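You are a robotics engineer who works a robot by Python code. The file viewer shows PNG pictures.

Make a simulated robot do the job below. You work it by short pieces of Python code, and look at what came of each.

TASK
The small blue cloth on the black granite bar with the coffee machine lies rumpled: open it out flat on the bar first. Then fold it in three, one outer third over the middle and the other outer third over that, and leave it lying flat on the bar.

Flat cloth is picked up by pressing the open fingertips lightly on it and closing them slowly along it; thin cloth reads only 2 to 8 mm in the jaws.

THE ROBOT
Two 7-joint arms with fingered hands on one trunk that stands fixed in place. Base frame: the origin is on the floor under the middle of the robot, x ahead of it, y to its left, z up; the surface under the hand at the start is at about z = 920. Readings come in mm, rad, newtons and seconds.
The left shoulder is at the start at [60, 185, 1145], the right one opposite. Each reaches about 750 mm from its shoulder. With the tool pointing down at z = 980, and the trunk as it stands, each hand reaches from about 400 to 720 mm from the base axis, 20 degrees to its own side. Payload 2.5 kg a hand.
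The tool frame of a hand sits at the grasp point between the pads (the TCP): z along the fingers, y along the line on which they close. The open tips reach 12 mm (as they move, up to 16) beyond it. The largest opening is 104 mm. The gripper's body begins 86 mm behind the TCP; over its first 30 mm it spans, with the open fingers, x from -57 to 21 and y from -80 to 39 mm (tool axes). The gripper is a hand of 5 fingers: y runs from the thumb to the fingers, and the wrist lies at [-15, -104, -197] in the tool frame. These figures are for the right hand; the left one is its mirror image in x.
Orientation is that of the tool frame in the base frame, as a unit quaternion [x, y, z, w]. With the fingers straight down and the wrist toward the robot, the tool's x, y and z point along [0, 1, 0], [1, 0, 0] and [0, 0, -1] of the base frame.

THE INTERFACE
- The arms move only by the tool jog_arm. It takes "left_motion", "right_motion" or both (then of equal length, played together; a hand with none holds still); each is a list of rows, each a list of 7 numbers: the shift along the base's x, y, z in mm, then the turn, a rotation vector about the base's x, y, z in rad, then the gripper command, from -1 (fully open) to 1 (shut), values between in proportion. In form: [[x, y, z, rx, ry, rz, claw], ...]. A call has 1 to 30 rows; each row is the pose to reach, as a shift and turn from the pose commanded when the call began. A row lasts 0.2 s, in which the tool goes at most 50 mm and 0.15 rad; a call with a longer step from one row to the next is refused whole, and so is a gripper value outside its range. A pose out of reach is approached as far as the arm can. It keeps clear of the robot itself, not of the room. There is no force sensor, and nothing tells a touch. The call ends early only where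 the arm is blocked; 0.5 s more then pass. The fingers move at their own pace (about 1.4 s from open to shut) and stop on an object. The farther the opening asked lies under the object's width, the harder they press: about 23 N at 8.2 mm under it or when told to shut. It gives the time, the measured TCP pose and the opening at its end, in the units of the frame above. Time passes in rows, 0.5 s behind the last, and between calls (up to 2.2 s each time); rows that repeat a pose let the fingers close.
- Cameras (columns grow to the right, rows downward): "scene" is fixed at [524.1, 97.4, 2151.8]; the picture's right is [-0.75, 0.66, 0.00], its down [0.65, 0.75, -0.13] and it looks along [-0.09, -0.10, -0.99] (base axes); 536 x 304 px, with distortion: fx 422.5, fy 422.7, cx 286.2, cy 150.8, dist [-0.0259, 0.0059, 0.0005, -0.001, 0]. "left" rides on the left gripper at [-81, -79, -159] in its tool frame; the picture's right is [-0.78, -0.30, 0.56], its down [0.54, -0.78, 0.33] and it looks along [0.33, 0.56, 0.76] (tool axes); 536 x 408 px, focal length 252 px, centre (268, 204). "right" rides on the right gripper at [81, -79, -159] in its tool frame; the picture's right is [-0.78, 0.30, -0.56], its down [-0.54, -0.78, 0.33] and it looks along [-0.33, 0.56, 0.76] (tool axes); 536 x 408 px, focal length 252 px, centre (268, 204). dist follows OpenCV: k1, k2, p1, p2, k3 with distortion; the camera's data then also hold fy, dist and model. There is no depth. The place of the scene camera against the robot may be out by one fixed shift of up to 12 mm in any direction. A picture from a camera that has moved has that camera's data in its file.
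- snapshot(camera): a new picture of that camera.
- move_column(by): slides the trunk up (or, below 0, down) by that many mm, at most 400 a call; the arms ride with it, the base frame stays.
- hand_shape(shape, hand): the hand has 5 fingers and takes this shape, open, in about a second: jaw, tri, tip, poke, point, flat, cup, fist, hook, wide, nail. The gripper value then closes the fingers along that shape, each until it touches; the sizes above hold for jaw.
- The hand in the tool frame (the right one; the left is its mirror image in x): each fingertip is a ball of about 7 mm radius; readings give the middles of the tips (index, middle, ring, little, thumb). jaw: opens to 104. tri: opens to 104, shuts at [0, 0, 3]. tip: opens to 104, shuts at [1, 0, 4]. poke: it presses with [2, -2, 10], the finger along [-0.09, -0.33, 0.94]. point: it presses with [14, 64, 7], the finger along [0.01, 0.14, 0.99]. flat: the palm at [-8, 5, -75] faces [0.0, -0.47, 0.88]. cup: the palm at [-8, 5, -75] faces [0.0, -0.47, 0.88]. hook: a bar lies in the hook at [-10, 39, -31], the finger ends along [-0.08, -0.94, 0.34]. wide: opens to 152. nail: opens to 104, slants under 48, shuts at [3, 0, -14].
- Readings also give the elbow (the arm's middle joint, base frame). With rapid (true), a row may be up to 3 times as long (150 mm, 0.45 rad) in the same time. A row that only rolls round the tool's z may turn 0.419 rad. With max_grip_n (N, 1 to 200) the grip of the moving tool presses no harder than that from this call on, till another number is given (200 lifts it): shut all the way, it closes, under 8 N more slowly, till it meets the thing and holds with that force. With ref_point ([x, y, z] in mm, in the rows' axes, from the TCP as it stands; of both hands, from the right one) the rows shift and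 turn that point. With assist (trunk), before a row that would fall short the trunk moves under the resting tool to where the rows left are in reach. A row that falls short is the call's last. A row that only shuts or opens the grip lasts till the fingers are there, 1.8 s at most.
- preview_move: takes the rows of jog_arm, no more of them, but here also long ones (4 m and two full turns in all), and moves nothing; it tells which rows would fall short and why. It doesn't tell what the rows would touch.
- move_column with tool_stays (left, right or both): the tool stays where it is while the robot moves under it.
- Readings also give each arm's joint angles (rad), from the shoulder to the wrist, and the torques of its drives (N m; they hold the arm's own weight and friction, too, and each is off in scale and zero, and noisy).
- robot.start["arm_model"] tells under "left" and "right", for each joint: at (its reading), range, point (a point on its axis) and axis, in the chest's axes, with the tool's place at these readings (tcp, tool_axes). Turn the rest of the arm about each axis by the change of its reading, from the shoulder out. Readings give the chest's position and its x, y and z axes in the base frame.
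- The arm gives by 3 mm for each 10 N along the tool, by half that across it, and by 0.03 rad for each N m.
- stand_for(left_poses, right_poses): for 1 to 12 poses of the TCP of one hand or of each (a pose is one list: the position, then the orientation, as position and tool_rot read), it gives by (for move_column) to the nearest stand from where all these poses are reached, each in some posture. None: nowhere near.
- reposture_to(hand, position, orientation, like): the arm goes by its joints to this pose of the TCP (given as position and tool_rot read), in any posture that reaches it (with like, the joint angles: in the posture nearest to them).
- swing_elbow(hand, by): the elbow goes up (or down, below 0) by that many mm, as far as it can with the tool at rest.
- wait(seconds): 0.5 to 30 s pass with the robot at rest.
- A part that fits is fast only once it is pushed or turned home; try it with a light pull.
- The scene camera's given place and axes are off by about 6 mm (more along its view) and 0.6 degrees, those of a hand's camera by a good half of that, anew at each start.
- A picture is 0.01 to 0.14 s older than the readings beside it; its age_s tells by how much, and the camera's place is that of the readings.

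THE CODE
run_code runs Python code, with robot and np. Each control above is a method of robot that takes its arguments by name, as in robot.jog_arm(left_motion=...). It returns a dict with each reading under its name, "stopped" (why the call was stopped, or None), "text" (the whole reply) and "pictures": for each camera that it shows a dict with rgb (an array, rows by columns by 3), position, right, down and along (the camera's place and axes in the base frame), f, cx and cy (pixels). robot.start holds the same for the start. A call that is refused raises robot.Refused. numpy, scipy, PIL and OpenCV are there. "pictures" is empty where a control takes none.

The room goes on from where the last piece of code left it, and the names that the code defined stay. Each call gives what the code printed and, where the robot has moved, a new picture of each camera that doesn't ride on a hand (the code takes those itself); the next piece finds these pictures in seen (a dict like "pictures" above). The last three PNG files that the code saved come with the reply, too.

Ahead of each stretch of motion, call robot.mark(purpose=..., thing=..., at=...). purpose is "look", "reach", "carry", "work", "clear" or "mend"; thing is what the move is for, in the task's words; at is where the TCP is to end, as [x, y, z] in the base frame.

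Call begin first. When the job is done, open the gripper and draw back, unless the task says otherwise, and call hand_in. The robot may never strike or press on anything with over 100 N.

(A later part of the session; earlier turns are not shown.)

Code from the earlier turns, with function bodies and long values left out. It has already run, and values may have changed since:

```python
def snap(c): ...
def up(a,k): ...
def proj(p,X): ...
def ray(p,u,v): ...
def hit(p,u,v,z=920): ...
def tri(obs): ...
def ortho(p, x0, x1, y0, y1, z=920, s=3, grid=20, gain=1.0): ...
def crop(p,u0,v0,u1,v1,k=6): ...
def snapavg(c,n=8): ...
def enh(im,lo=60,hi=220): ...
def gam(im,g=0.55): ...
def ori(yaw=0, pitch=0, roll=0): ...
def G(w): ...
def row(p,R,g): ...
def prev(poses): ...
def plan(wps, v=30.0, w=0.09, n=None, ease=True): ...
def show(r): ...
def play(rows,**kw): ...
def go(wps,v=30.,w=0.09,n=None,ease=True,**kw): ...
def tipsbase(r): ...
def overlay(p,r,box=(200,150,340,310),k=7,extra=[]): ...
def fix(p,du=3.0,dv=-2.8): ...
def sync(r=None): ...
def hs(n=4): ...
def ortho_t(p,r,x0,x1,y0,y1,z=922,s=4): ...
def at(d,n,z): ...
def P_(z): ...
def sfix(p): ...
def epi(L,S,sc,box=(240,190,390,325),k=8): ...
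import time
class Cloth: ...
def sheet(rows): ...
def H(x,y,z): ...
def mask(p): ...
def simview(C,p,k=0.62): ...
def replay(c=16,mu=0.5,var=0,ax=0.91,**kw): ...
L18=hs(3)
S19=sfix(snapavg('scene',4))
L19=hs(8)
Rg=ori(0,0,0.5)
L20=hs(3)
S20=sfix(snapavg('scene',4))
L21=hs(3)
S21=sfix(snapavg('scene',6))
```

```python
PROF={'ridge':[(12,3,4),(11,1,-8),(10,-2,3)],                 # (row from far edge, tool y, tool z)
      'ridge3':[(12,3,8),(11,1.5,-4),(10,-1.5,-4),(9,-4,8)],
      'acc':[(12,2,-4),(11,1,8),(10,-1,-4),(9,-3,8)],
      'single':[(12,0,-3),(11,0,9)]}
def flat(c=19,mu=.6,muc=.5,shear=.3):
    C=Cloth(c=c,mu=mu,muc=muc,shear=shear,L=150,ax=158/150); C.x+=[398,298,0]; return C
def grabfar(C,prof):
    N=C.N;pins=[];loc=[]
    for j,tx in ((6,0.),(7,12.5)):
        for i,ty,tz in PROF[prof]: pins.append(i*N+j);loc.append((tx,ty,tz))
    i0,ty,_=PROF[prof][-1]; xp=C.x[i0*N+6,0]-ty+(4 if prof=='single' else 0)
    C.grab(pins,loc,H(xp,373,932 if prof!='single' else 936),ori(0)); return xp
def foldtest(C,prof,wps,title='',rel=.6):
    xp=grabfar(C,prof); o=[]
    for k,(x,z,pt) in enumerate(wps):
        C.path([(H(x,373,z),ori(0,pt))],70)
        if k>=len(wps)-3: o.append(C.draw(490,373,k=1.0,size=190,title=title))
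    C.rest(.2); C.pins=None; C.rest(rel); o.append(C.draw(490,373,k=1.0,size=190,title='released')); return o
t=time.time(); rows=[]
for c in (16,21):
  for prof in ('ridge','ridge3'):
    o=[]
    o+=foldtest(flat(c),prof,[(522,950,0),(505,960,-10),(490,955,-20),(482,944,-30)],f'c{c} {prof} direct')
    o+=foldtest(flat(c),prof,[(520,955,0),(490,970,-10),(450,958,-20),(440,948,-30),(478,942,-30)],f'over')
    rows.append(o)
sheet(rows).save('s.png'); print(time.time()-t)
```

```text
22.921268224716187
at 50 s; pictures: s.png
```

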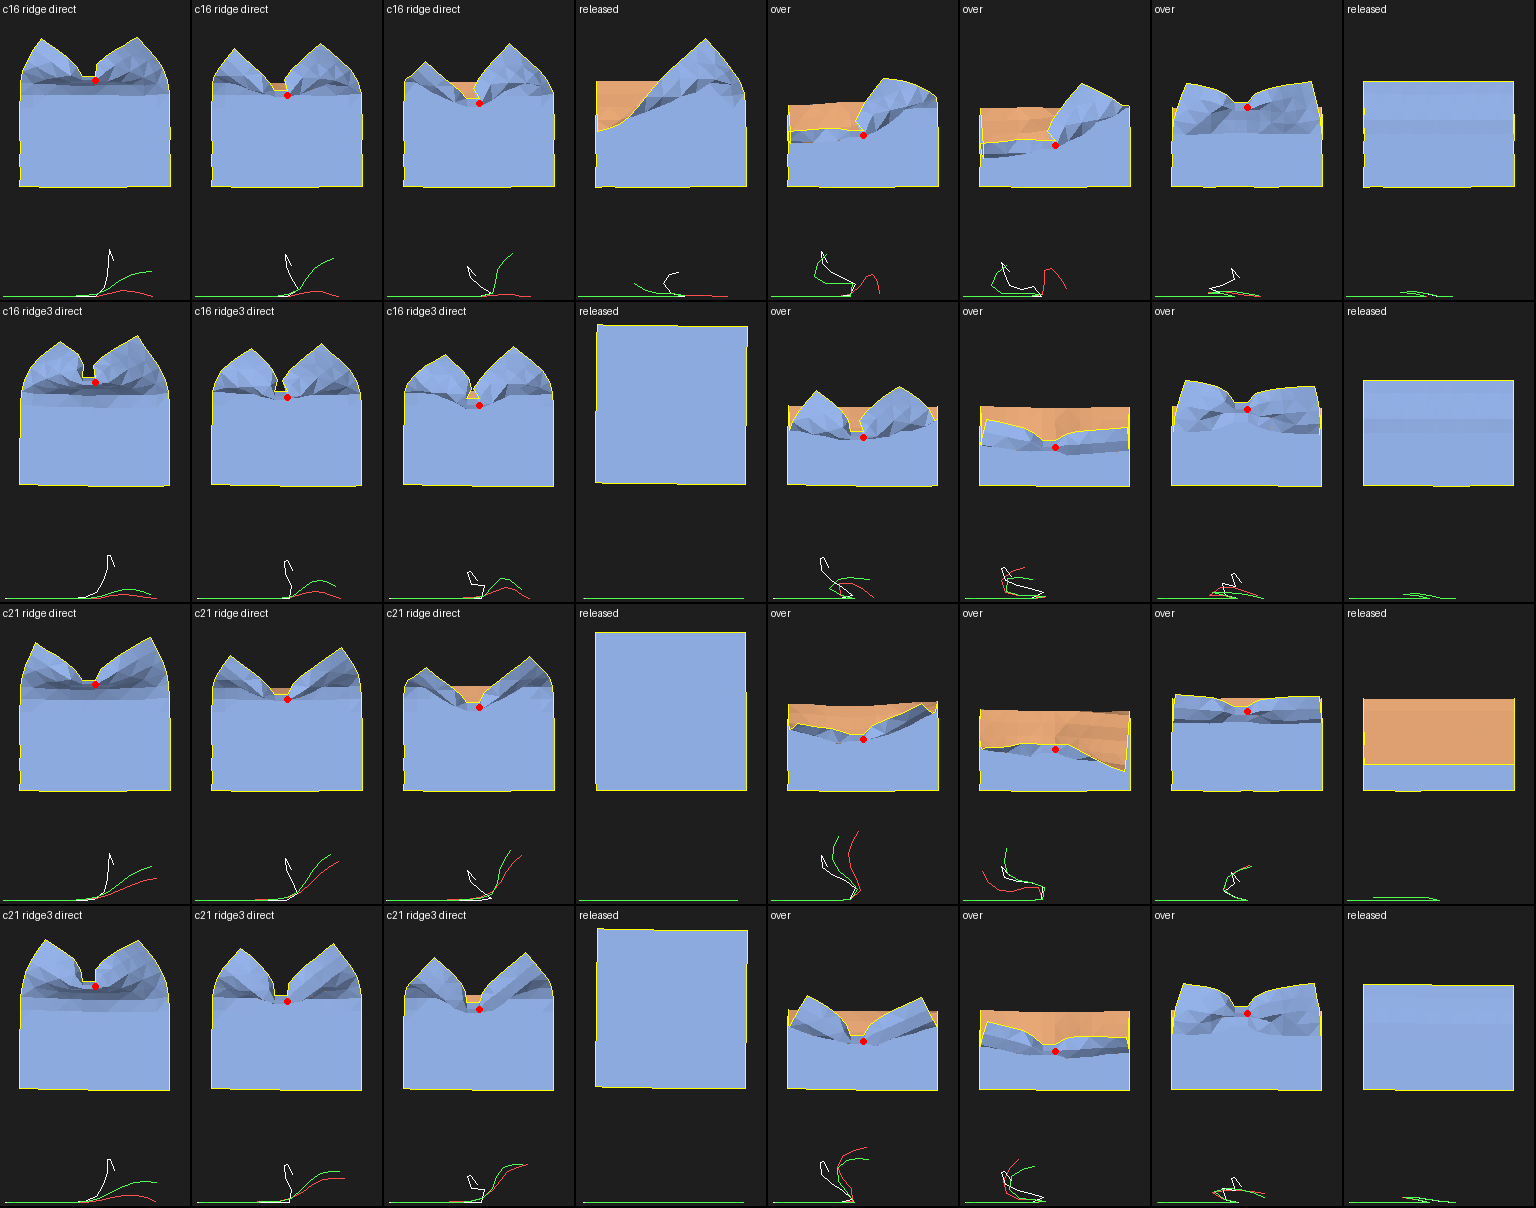

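```python
def flatn(c=19,mu=.6,muc=.5,shear=.3,x0=338):
    C=Cloth(c=c,mu=mu,muc=muc,shear=shear,L=150,ax=158/150); C.x+=[x0,298,0]; return C
def grabnear(C,depth=8,pit=-45,x0=338,cols=((6,0.),(7,12.5))):
    N=C.N;pins=[];loc=[]
    for j,tx in cols:
        for i in (0,1): pins.append(i*N+j);loc.append((tx,0,2-depth+i*158/12))
    C.grab(pins,loc,H(x0+depth+5,373,931),ori(0,pit),T=.4)
def foldn(C,wps,title='',rel=.6,depth=8,show=3):
    grabnear(C,depth); o=[]
    for k,(x,z,pt) in enumerate(wps):
        C.path([(H(x,373,z),ori(0,pt))],70)
        if k>=len(wps)-show: o.append(C.draw(420,373,k=1.0,size=190,title=title))
    C.rest(.2); C.pins=None; C.rest(rel); o.append(C.draw(420,373,k=1.0,size=190,title='released %.0f %.0f'%(C.x[:13,0].mean()-C.x[:,0].min(),C.x[:,0].max()-C.x[:,0].min()))); return o
t=time.time(); rows=[]
for c,mu in ((14,.6),(17,.6),(21,.6),(21,.35)):
    o=[]
    o+=foldn(flatn(c,mu),[(365,950,-30),(390,962,-5),(412,955,20),(422,944,35)],f'c{c} p35')
    o+=foldn(flatn(c,mu),[(365,950,-30),(390,962,-10),(415,957,0),(428,944,10)],f'p10')
    rows.append(o)
sheet(rows).save('s.png'); print(time.time()-t)
```

```text
17.71403431892395
at 50 s; pictures: s.png
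```

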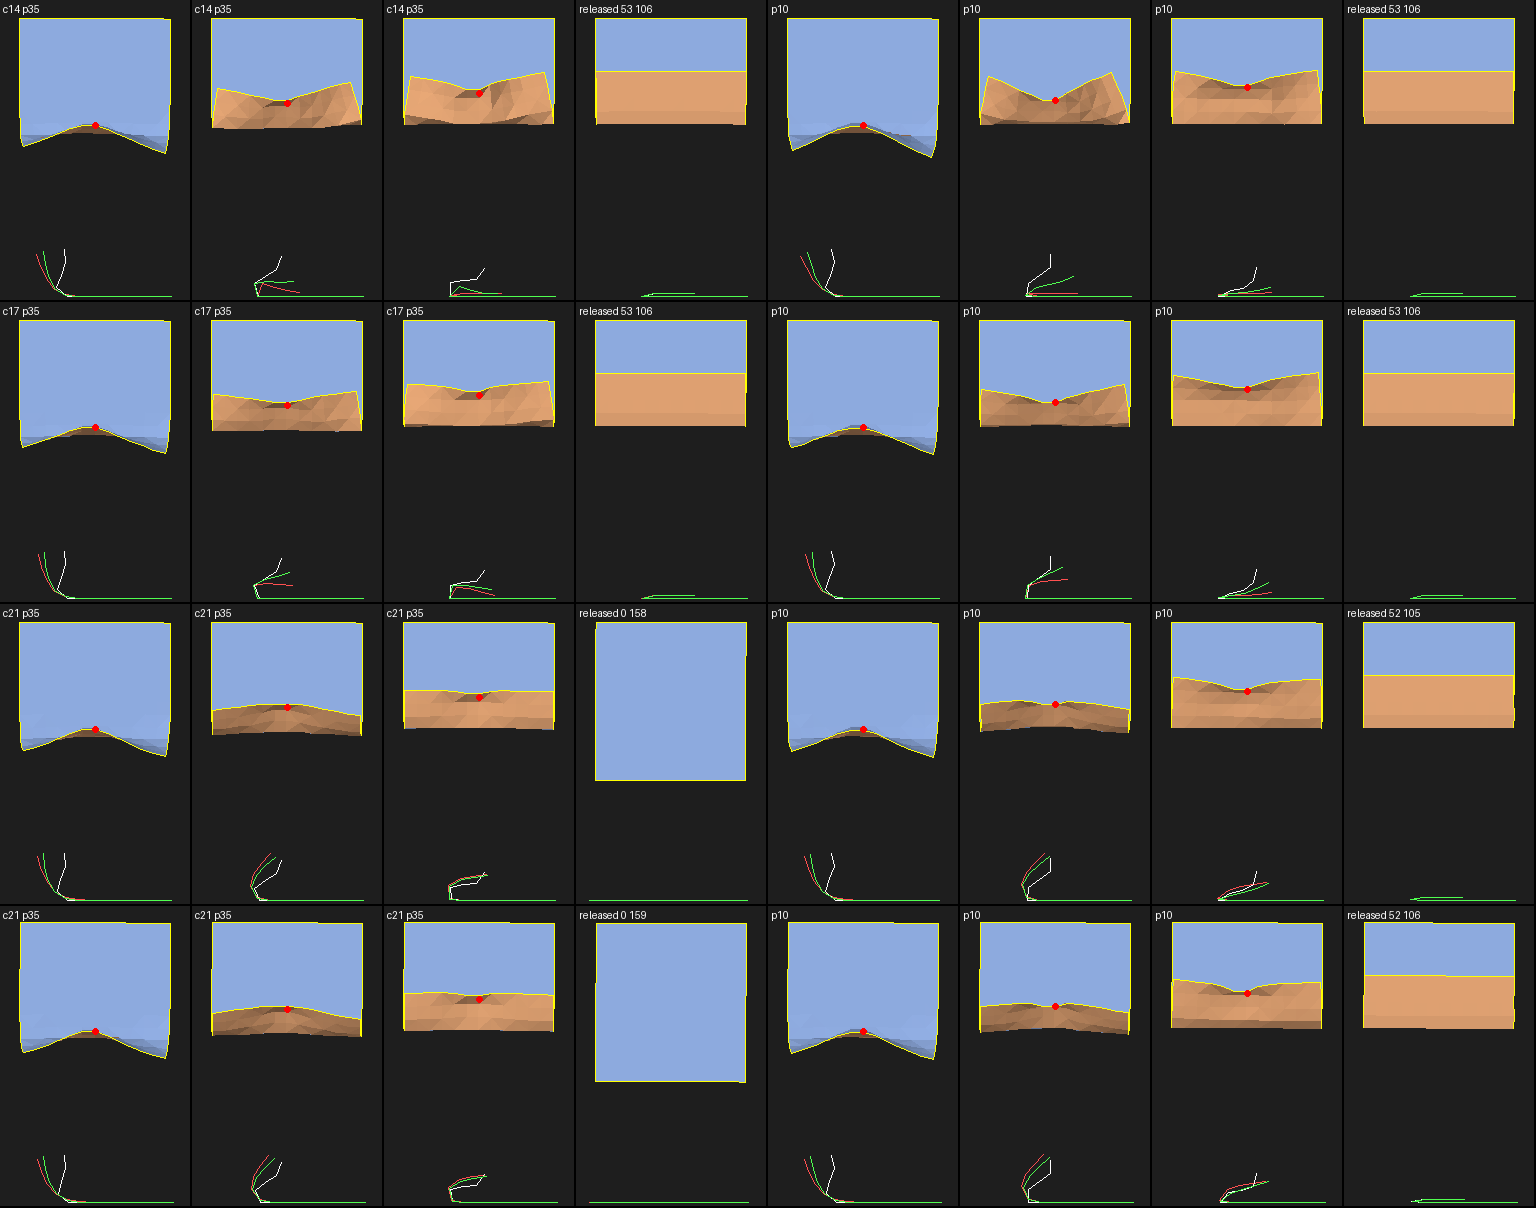

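```python
sync()
robot.mark(purpose='clear',thing='small blue cloth, opened out flat',at=[440,385,1010])
r=go([((465,318,955),ori(0),G(10)),((440,385,1010),ori(0),G(10))],v=25)
L22=hs(5); S22=sfix(snapavg('scene',6))
gam(up(L22['rgb'],3),0.8).save('l.png'); ortho(S22,350,640,230,520,s=3.5).save('s.png')
gam(crop(S22,380,20,536,304,4)).save('r.png')
for z in (0,600,900,1050):
    print(z,[hit(S22,u,v,z).round().tolist() for u,v in [(420,118),(470,185),(530,250),(487,130)]])
```

```text
t 52.1 stop None pos [439.9, 384.6, 1007.1] err [-0.1 -0.4 -2.9] roterr [0.003 0.003 0.003] w 10.4
  tips [[-6.3, 11.8, 3.5], [10.8, 13.0, 4.7], [26.8, 13.2, -0.5], [41.9, 14.2, -13.1], [0.2, -13.2, 3.4]]
  tips base [[451.7, 378.3, 1003.5], [452.9, 395.5, 1002.4], [453.0, 411.4, 1007.6], [454.0, 426.5, 1020.3], [426.7, 384.8, 1003.7]]
  q [1.508, 1.538, -1.279, 1.843, 1.426, -1.176, 0.33] tau [5.12, 0.63, 5.46, -0.34, -0.23, 0.79, 0.0] elbow [87.7, 452.9, 1152.8]
0 [[-288.0, 216.0, 0.0], [-241.0, 638.0, 0.0], [-243.0, 1074.0, 0.0], [-509.0, 493.0, 0.0]]
600 [[-58.0, 183.0, 600.0], [-25.0, 488.0, 600.0], [-26.0, 802.0, 600.0], [-217.0, 383.0, 600.0]]
900 [[57.0, 167.0, 900.0], [84.0, 412.0, 900.0], [83.0, 666.0, 900.0], [-72.0, 328.0, 900.0]]
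1050 [[114.0, 159.0, 1050.0], [138.0, 375.0, 1050.0], [137.0, 598.0, 1050.0], [1.0, 300.0, 1050.0]]
at 52 s; pictures: scene, l.png, s.png, r.png
```

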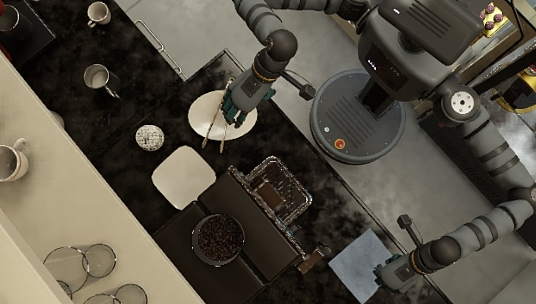

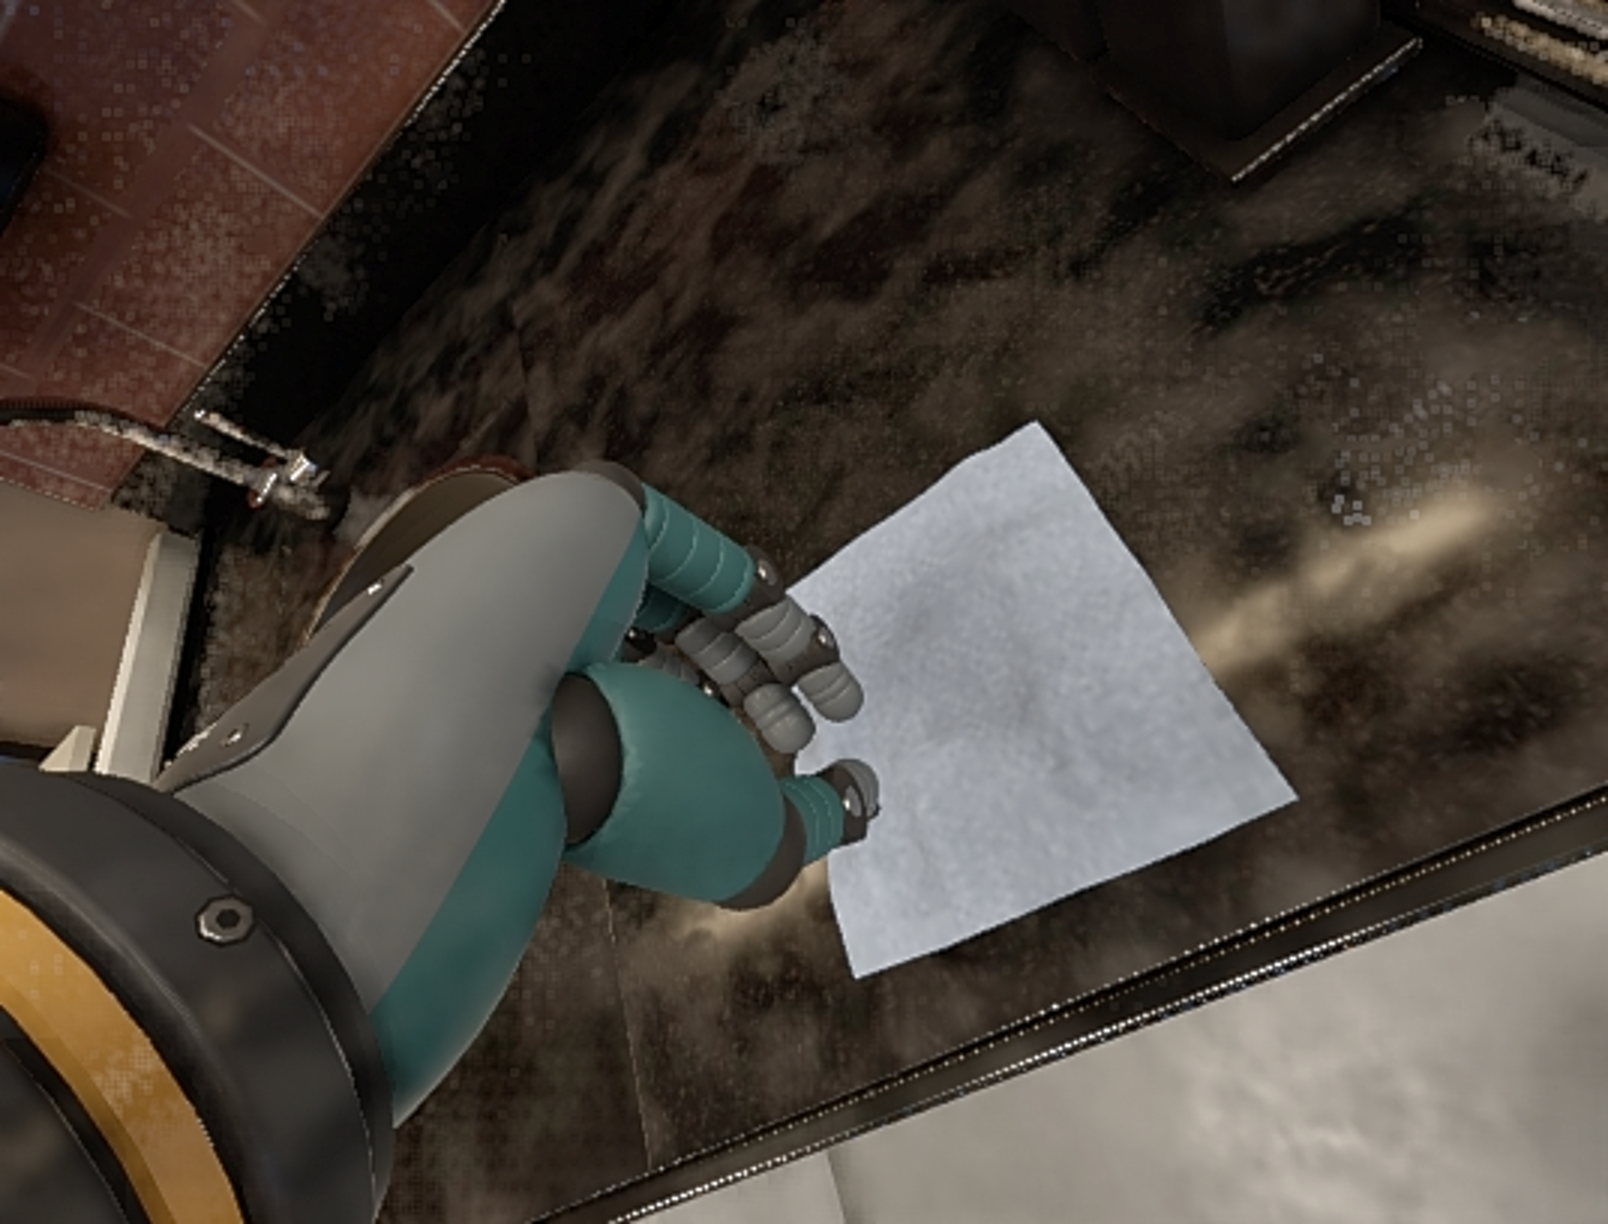

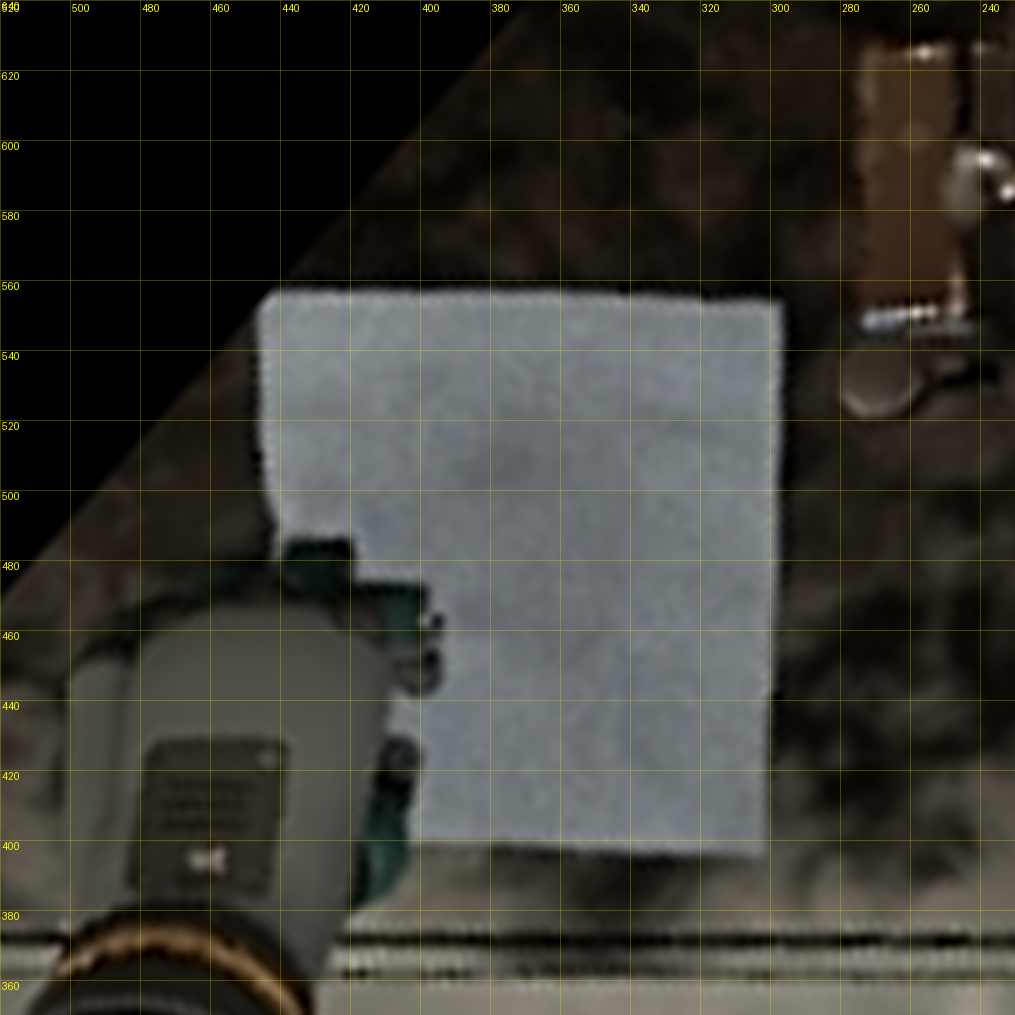

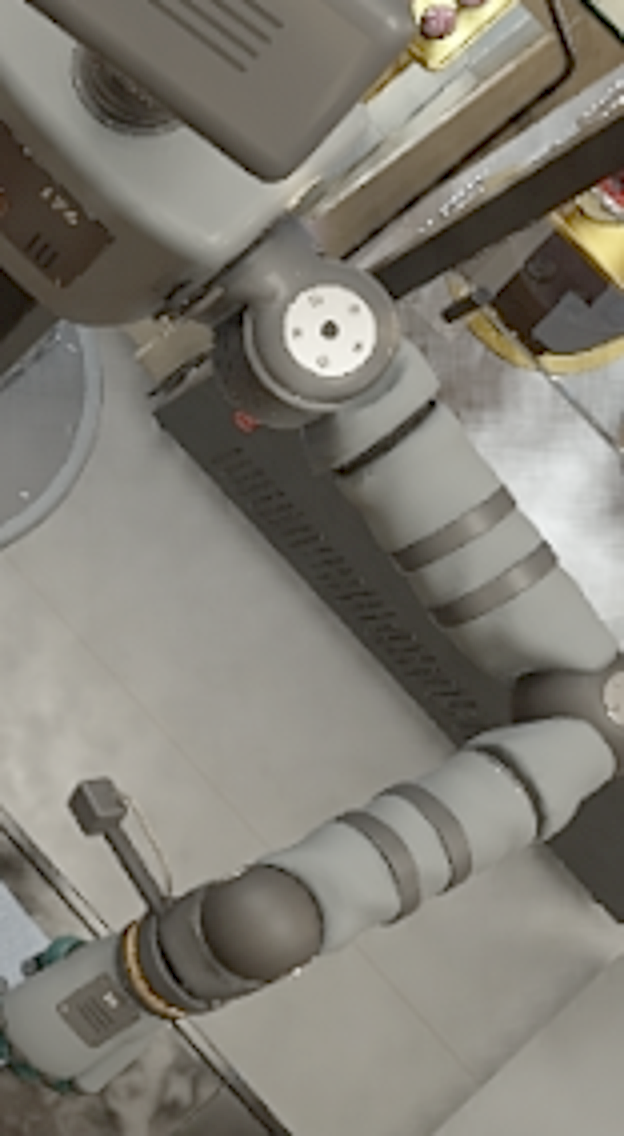

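```python
a=ortho(L21,370,580,280,490,z=921.5,s=3); b=ortho(L22,370,580,280,490,z=921.5,s=3); c=ortho(S21,370,580,280,490,z=921.5,s=3)
sheet([[a,b,c]]).save('l.png')
sync()
prev([((392,372,931),ori(0)),((370,372,960),ori(0,-20)),((325,372,940),ori(0,-45)),((330,372,918),ori(0,-50)),((352,372,920),ori(0,-50)),((390,372,962),ori(0,-10)),((428,372,944),ori(0,15))])
AM=robot.start['arm_model']['left']
print(robot.preview_move(left_motion=[row((352,372,920),ori(0,-50),0)]).keys())
```

```text
every row is in reach
left fingertips at the last pose, as now bent (base frame): [[438.0, 365.0, 937.0], [438.0, 382.0, 937.0], [440.0, 398.0, 940.0], [444.0, 413.0, 953.0], [414.0, 371.0, 944.0]]
dict_keys(['stopped', 'text', 'every row is in reach', 'left fingertips at the last pose, as now bent (base frame)', 'pictures'])
at 52 s; pictures: scene, l.png
```

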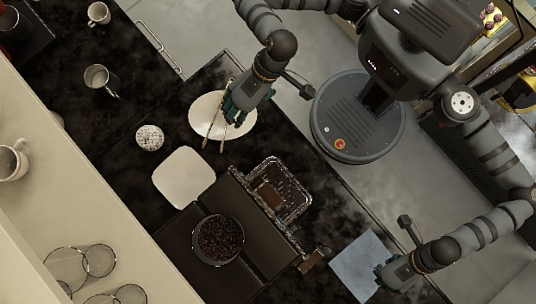

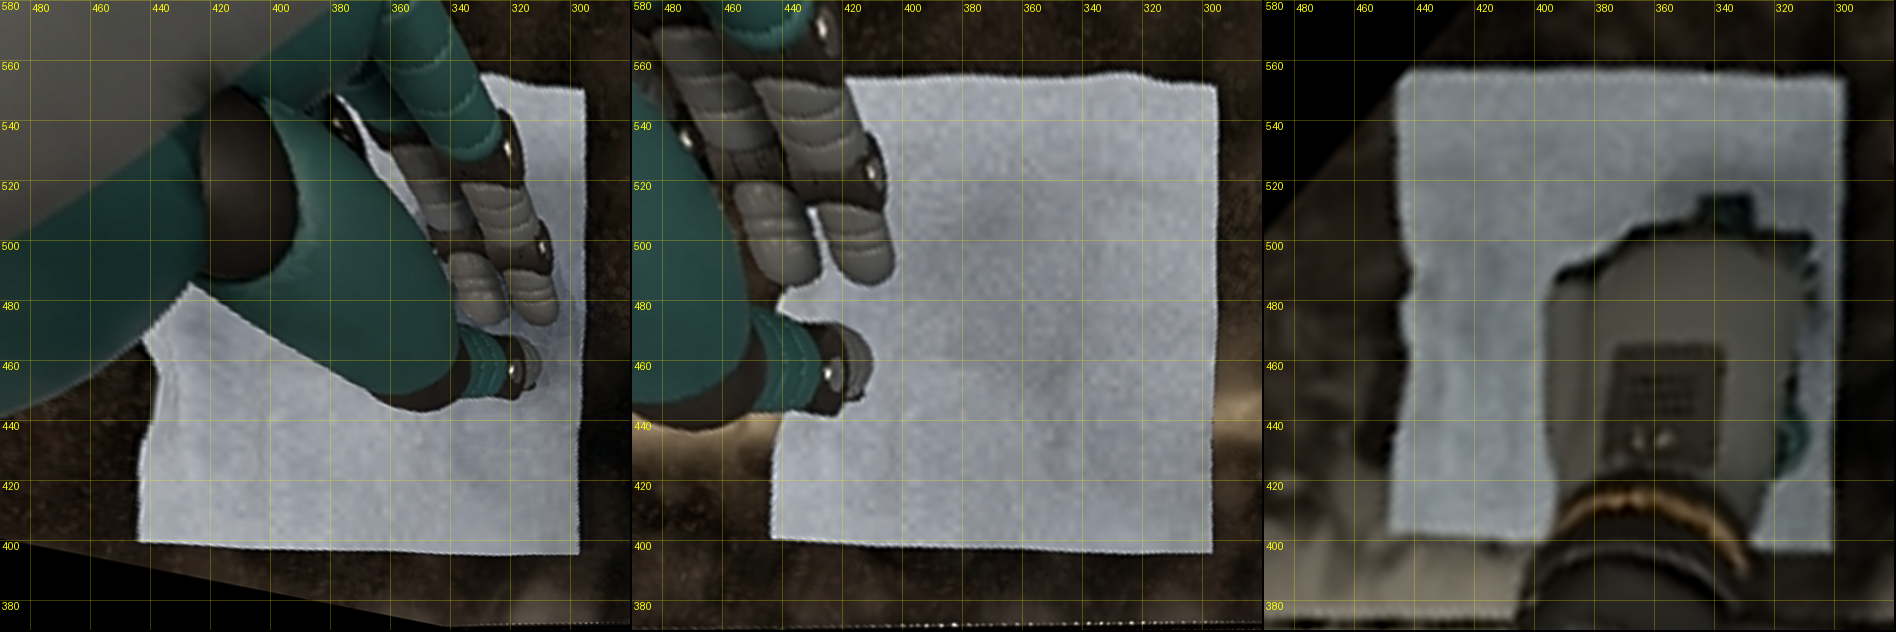

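```python
sync()
robot.mark(purpose='reach',thing='small blue cloth',at=[455,369,930])
r=go([((453,371,950),ori(0,0,0.5),G(10)),((455,369,929),ori(0,0,0.5),G(10))],v=22)
robot.mark(purpose='work',thing='slide the near third of the small blue cloth to the bar edge',at=[390,369,930])
r=go([((390,369,929),ori(1.5,0,0.5),G(10))],v=18)
robot.mark(purpose='reach',thing='near edge of the small blue cloth',at=[325,369,928])
r=go([((388,369,950),ori(0,-6),G(14)),((355,369,968),ori(0,-28),G(34)),((328,369,950),ori(0,-44),G(44)),((328,369,926),ori(0,-50),G(44))],v=25,w=0.11)
L23=hs(3); S23=sfix(snapavg('scene',4))
gam(up(L23['rgb'],3),0.7).save('l.png'); ortho(S23,280,540,230,520,s=3.5).save('s.png')
```

```text
t 53.5 stop None pos [454.1, 365.9, 932.3] err [-0.9 -3.1  3.3] roterr [-0.    -0.003 -0.   ] w 11.0
  tips [[-6.3, 11.8, 3.5], [10.8, 13.0, 4.7], [26.8, 13.2, -0.5], [41.9, 14.2, -13.1], [0.3, -11.4, 2.9]]
  tips base [[465.9, 359.6, 928.8], [467.1, 376.7, 927.7], [467.3, 392.7, 933.1], [468.3, 407.7, 945.8], [442.7, 366.2, 929.4]]
  q [1.339, 1.491, -1.382, 1.862, 1.257, -0.939, 0.464] tau [3.69, 1.71, 3.56, -0.17, -0.14, 0.33, -0.01] elbow [101.1, 454.5, 1139.3]
t 54.9 stop None pos [391.9, 367.1, 932.1] err [ 1.9 -1.9  3.1] roterr [-0.003 -0.006 -0.004] w 11.0
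  tips [[-7.5, 12.2, 4.0], [10.8, 13.0, 4.7], [26.8, 13.2, -0.5], [41.9, 14.2, -13.1], [0.3, -11.4, 2.9]]
  tips base [[404.3, 359.9, 928.1], [404.7, 378.2, 927.5], [404.5, 394.2, 932.8], [405.1, 409.2, 945.5], [380.5, 367.2, 929.1]]
  q [1.297, 1.723, -1.388, 2.105, 1.239, -0.89, 0.534] tau [1.61, 2.22, 3.29, -0.43, -0.11, -0.01, -0.18] elbow [41.7, 455.3, 1152.8]
t 57.6 stop None pos [327.1, 368.3, 927.1] err [-0.9 -0.7  1.1] roterr [-0.003 -0.003  0.   ] w 43.2
  tips [[-5.5, 28.9, 3.9], [11.0, 29.2, 3.6], [28.5, 30.2, 1.9], [43.2, 31.2, -11.8], [1.9, -29.0, 3.4]]
  tips base [[348.6, 362.9, 946.8], [348.6, 379.4, 947.2], [347.9, 396.9, 949.0], [338.0, 411.6, 958.5], [311.1, 370.1, 902.6]]
  q [1.965, 2.553, -2.435, 2.236, 0.504, 0.22, 0.387] tau [-2.0, -3.06, 4.26, 3.31, 0.17, 1.05, 0.02] elbow [-136.5, 345.0, 1046.3]
at 58 s; pictures: scene, l.png, s.png
```

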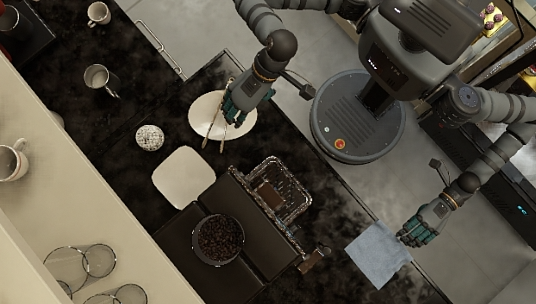

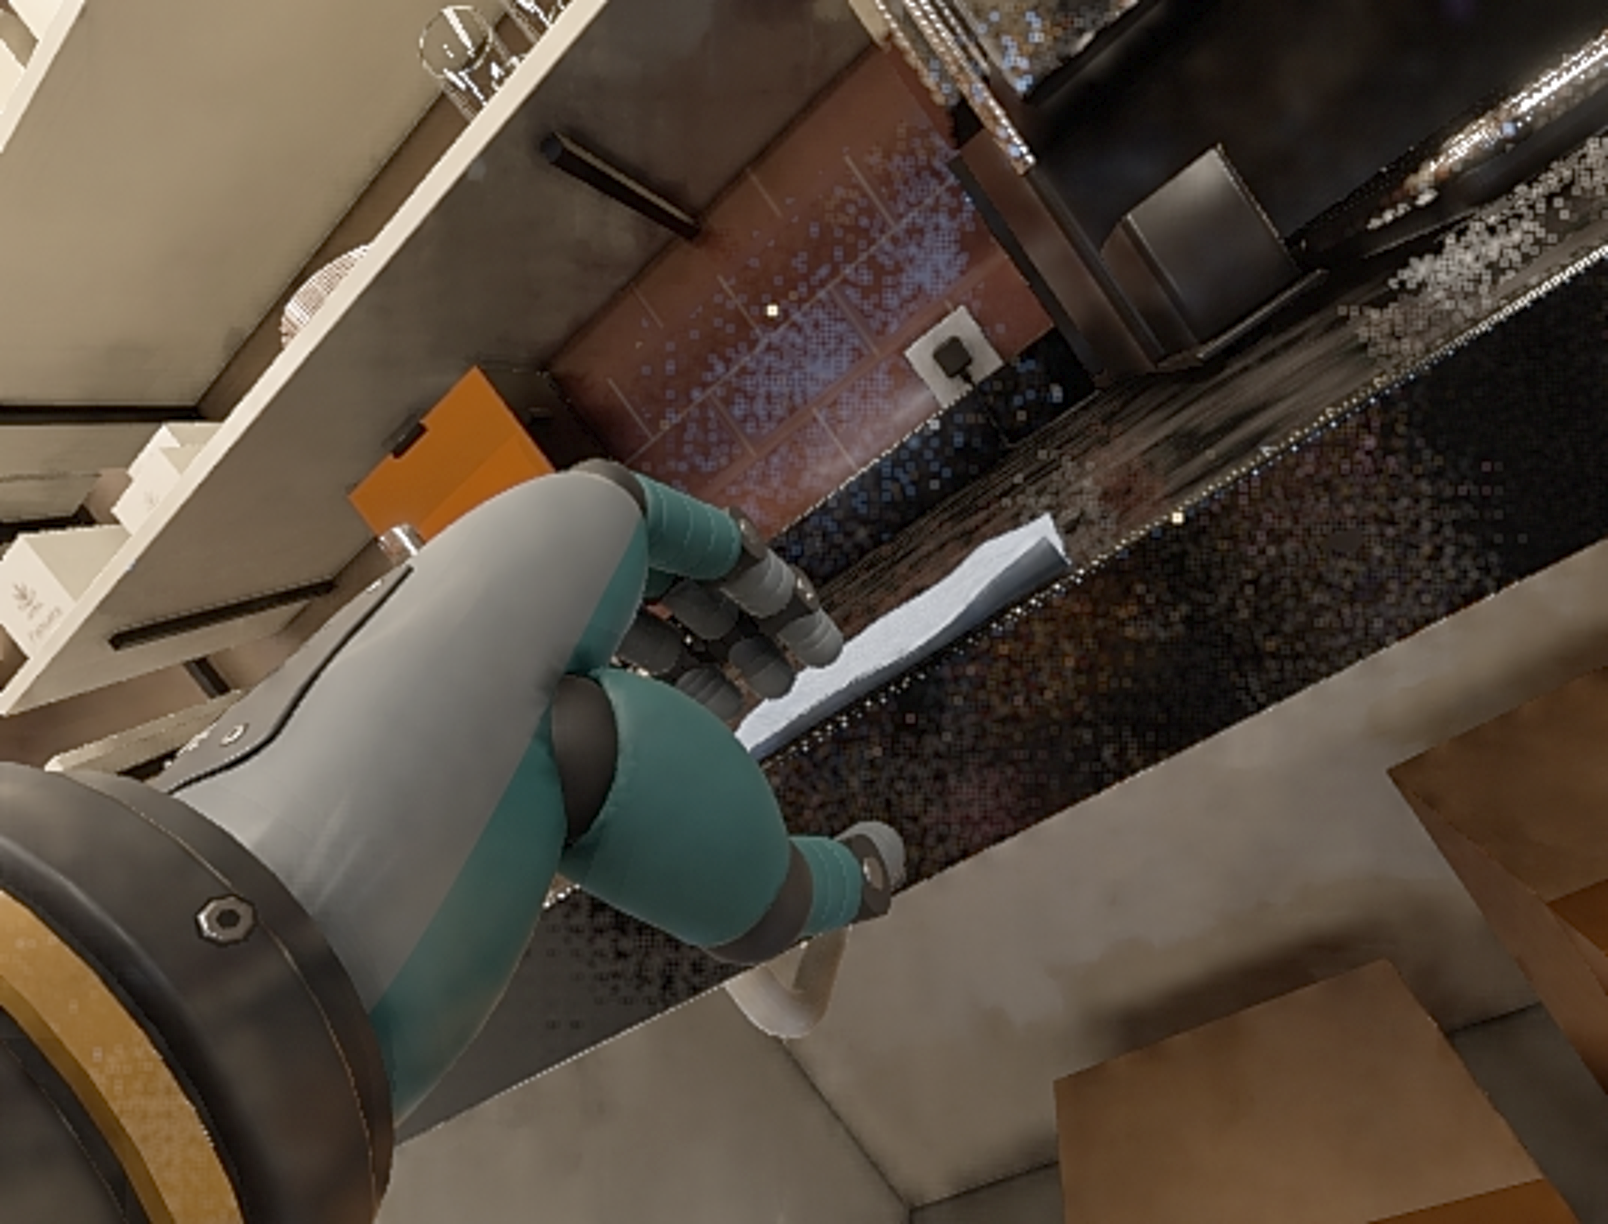

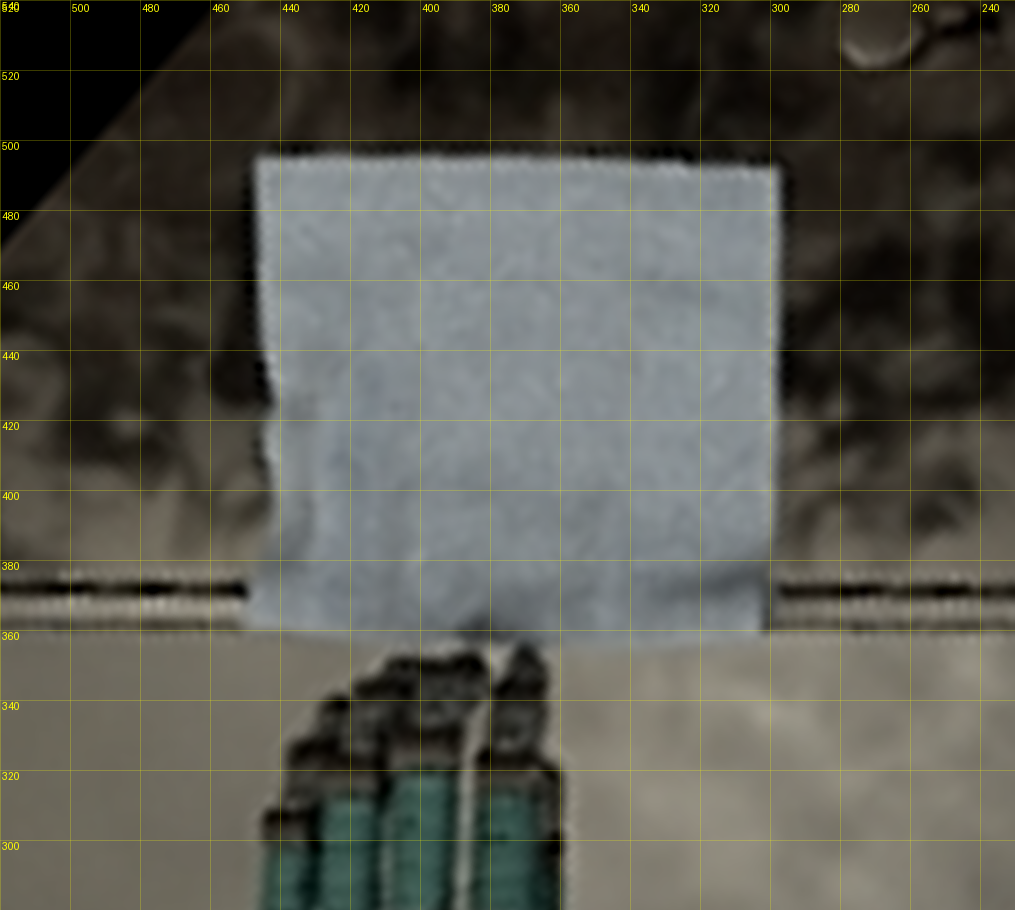

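```python
L23=hs(10); S23=sfix(snapavg('scene',10))
gam(crop(L23,230,150,400,275,9),0.7).save('l.png')
a=ortho(S23,320,420,280,470,s=7,grid=0); enh(a,30,190).save('s.png')
for n,(u,v) in {'lip line':(1300,437),'lip line2':(1550,283),'slab bottom':(1300,690),'slab bottom2':(1000,843),'cloth top corner':(1048,515),'dark top':(1045,537),'dark bottom':(1068,562)}.items():
    d=ray(L23,u/3-.5,v/3-.5); print(n,[(L23['position']+d*(x-L23['position'][0])/d[0]).round(1).tolist() for x in (361,372)])
print(L23['position'])
```

```text
lip line [[361.0, 237.5, 921.8], [372.0, 234.9, 919.4]]
lip line2 [[361.0, 184.8, 922.1], [372.0, 179.3, 919.7]]
slab bottom [[361.0, 267.5, 866.2], [372.0, 266.5, 860.8]]
slab bottom2 [[361.0, 356.7, 864.6], [372.0, 360.4, 859.2]]
cloth top corner [[361.0, 293.7, 938.7], [372.0, 294.0, 937.2]]
dark top [[361.0, 297.4, 934.3], [372.0, 297.9, 932.5]]
dark bottom [[361.0, 296.2, 925.4], [372.0, 296.7, 923.2]]
[155.3 287.1 967. ]
at 58 s; pictures: l.png, s.png
```

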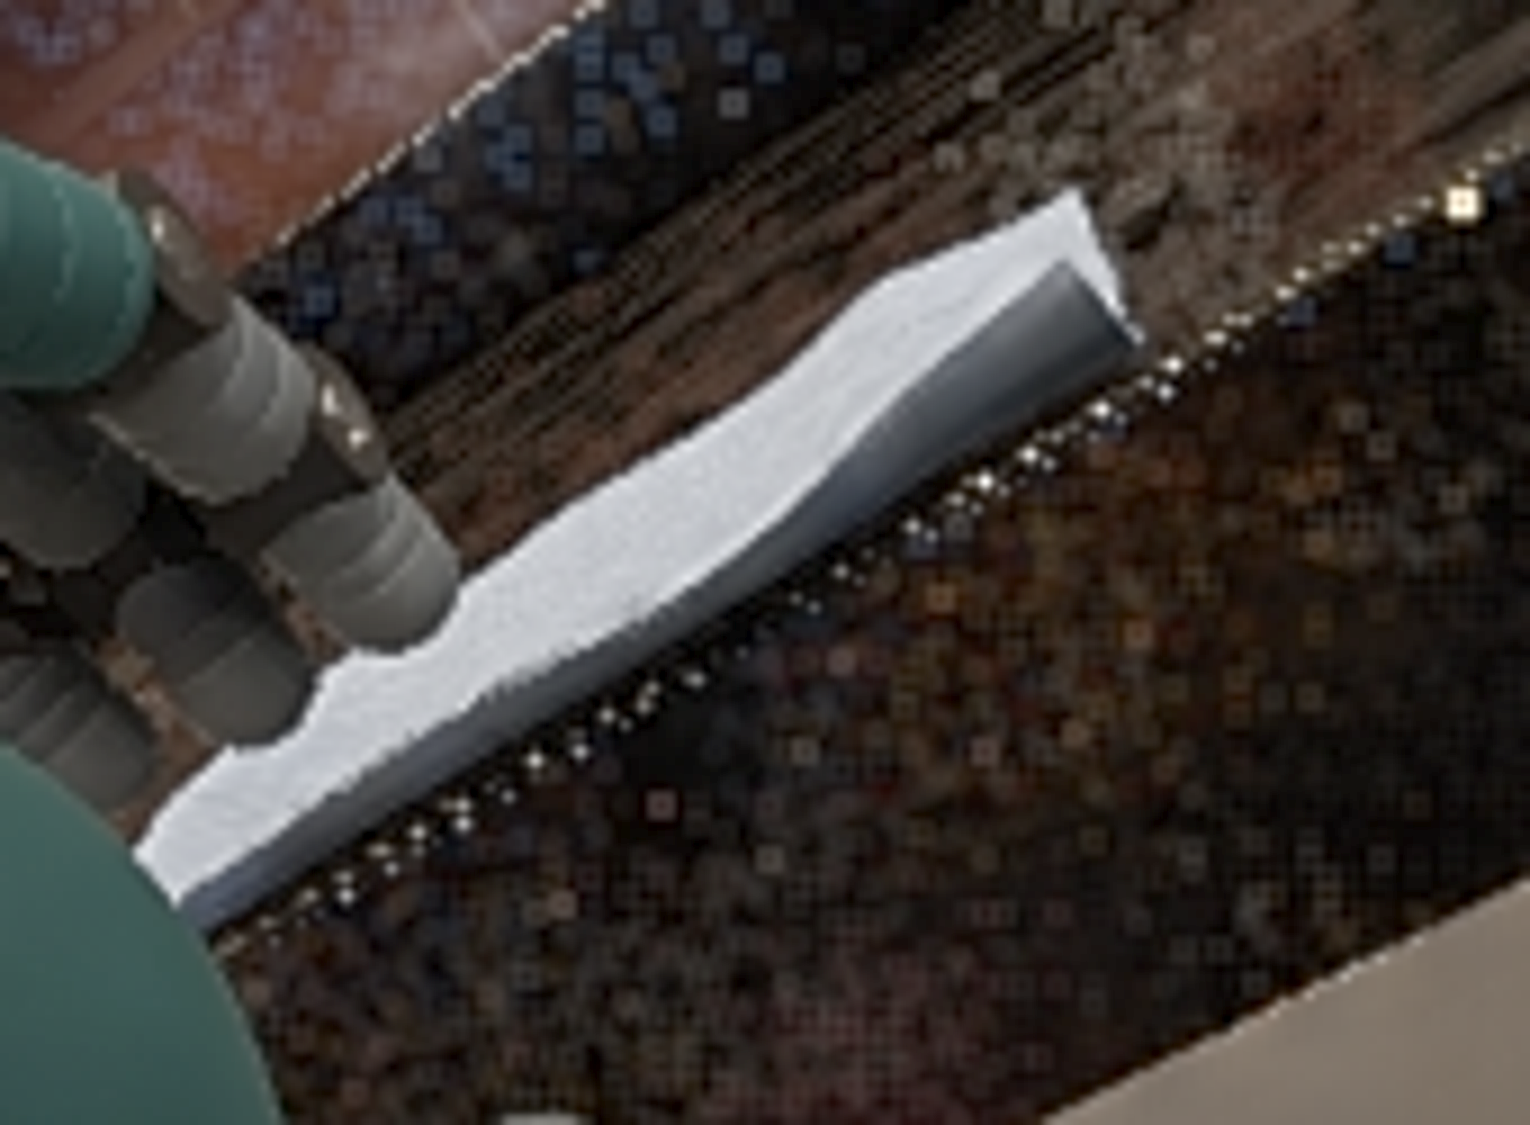

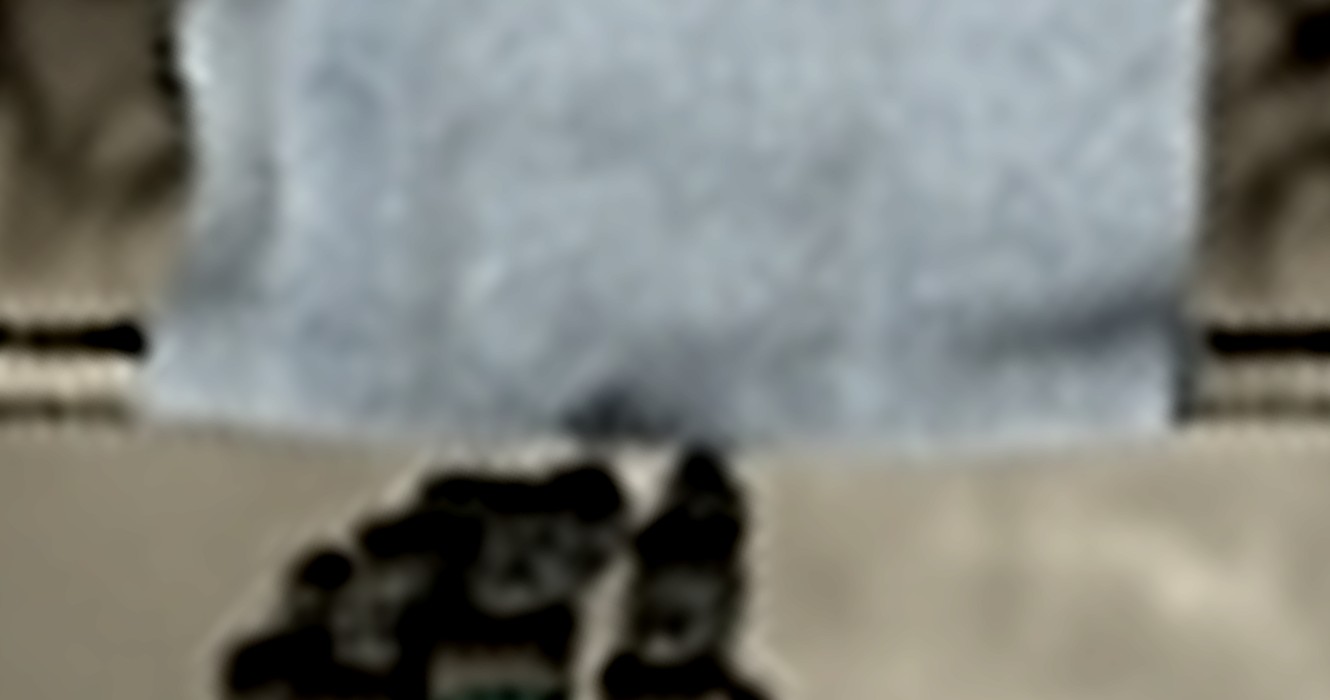

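```python
sync()
robot.mark(purpose='mend',thing='free the near edge of the small blue cloth from the seam',at=[412,369,930])
r=go([((330,369,955),ori(0,-42),G(38)),((385,369,968),ori(0,-18),G(18)),((440,369,950),ori(0,-2,0.5),G(10)),((446,369,929),ori(0,0,0.5),G(10))],v=28,w=0.11)
r=go([((412,369,929),ori(0,0,0.5),G(10))],v=12)
L24=hs(3); S24=sfix(snapavg('scene',4))
gam(up(L24['rgb'],3),0.7).save('l.png'); ortho(S24,280,540,230,520,s=3.5).save('s.png')
```

```text
t 60.2 stop None pos [448.4, 368.1, 930.1] err [ 2.4 -0.9  1.1] roterr [ 0.003 -0.011 -0.003] w 11.0
  tips [[-5.5, 7.9, 2.4], [11.2, 8.0, 2.5], [27.2, 9.7, 1.1], [43.2, 10.9, -11.8], [-1.5, -5.6, -0.1]]
  tips base [[456.3, 362.6, 927.7], [456.5, 379.3, 927.8], [458.2, 395.3, 929.4], [459.3, 411.1, 942.5], [442.8, 366.6, 930.1]]
  q [1.477, 1.517, -1.536, 1.885, 1.258, -0.913, 0.468] tau [2.56, 0.09, 2.89, -0.31, -0.03, -0.24, -0.12] elbow [93.9, 455.5, 1142.5]
t 61.5 stop None pos [414.8, 367.4, 931.5] err [ 2.8 -1.6  2.5] roterr [-0.003 -0.014 -0.003] w 9.1
  tips [[-6.1, 11.0, 2.9], [11.1, 9.0, 3.4], [27.9, 6.1, 1.2], [43.4, 8.0, -11.0], [-0.5, -10.0, 1.8]]
  tips base [[425.8, 361.3, 928.7], [423.9, 378.5, 928.3], [421.0, 395.3, 930.5], [422.8, 410.7, 942.9], [404.8, 366.9, 929.6]]
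  q [1.459, 1.639, -1.529, 2.016, 1.25, -0.902, 0.487] tau [0.44, 0.89, 1.51, -0.27, 0.22, -0.68, -0.28] elbow [60.4, 458.0, 1146.5]
at 62 s; pictures: scene, l.png, s.png
```

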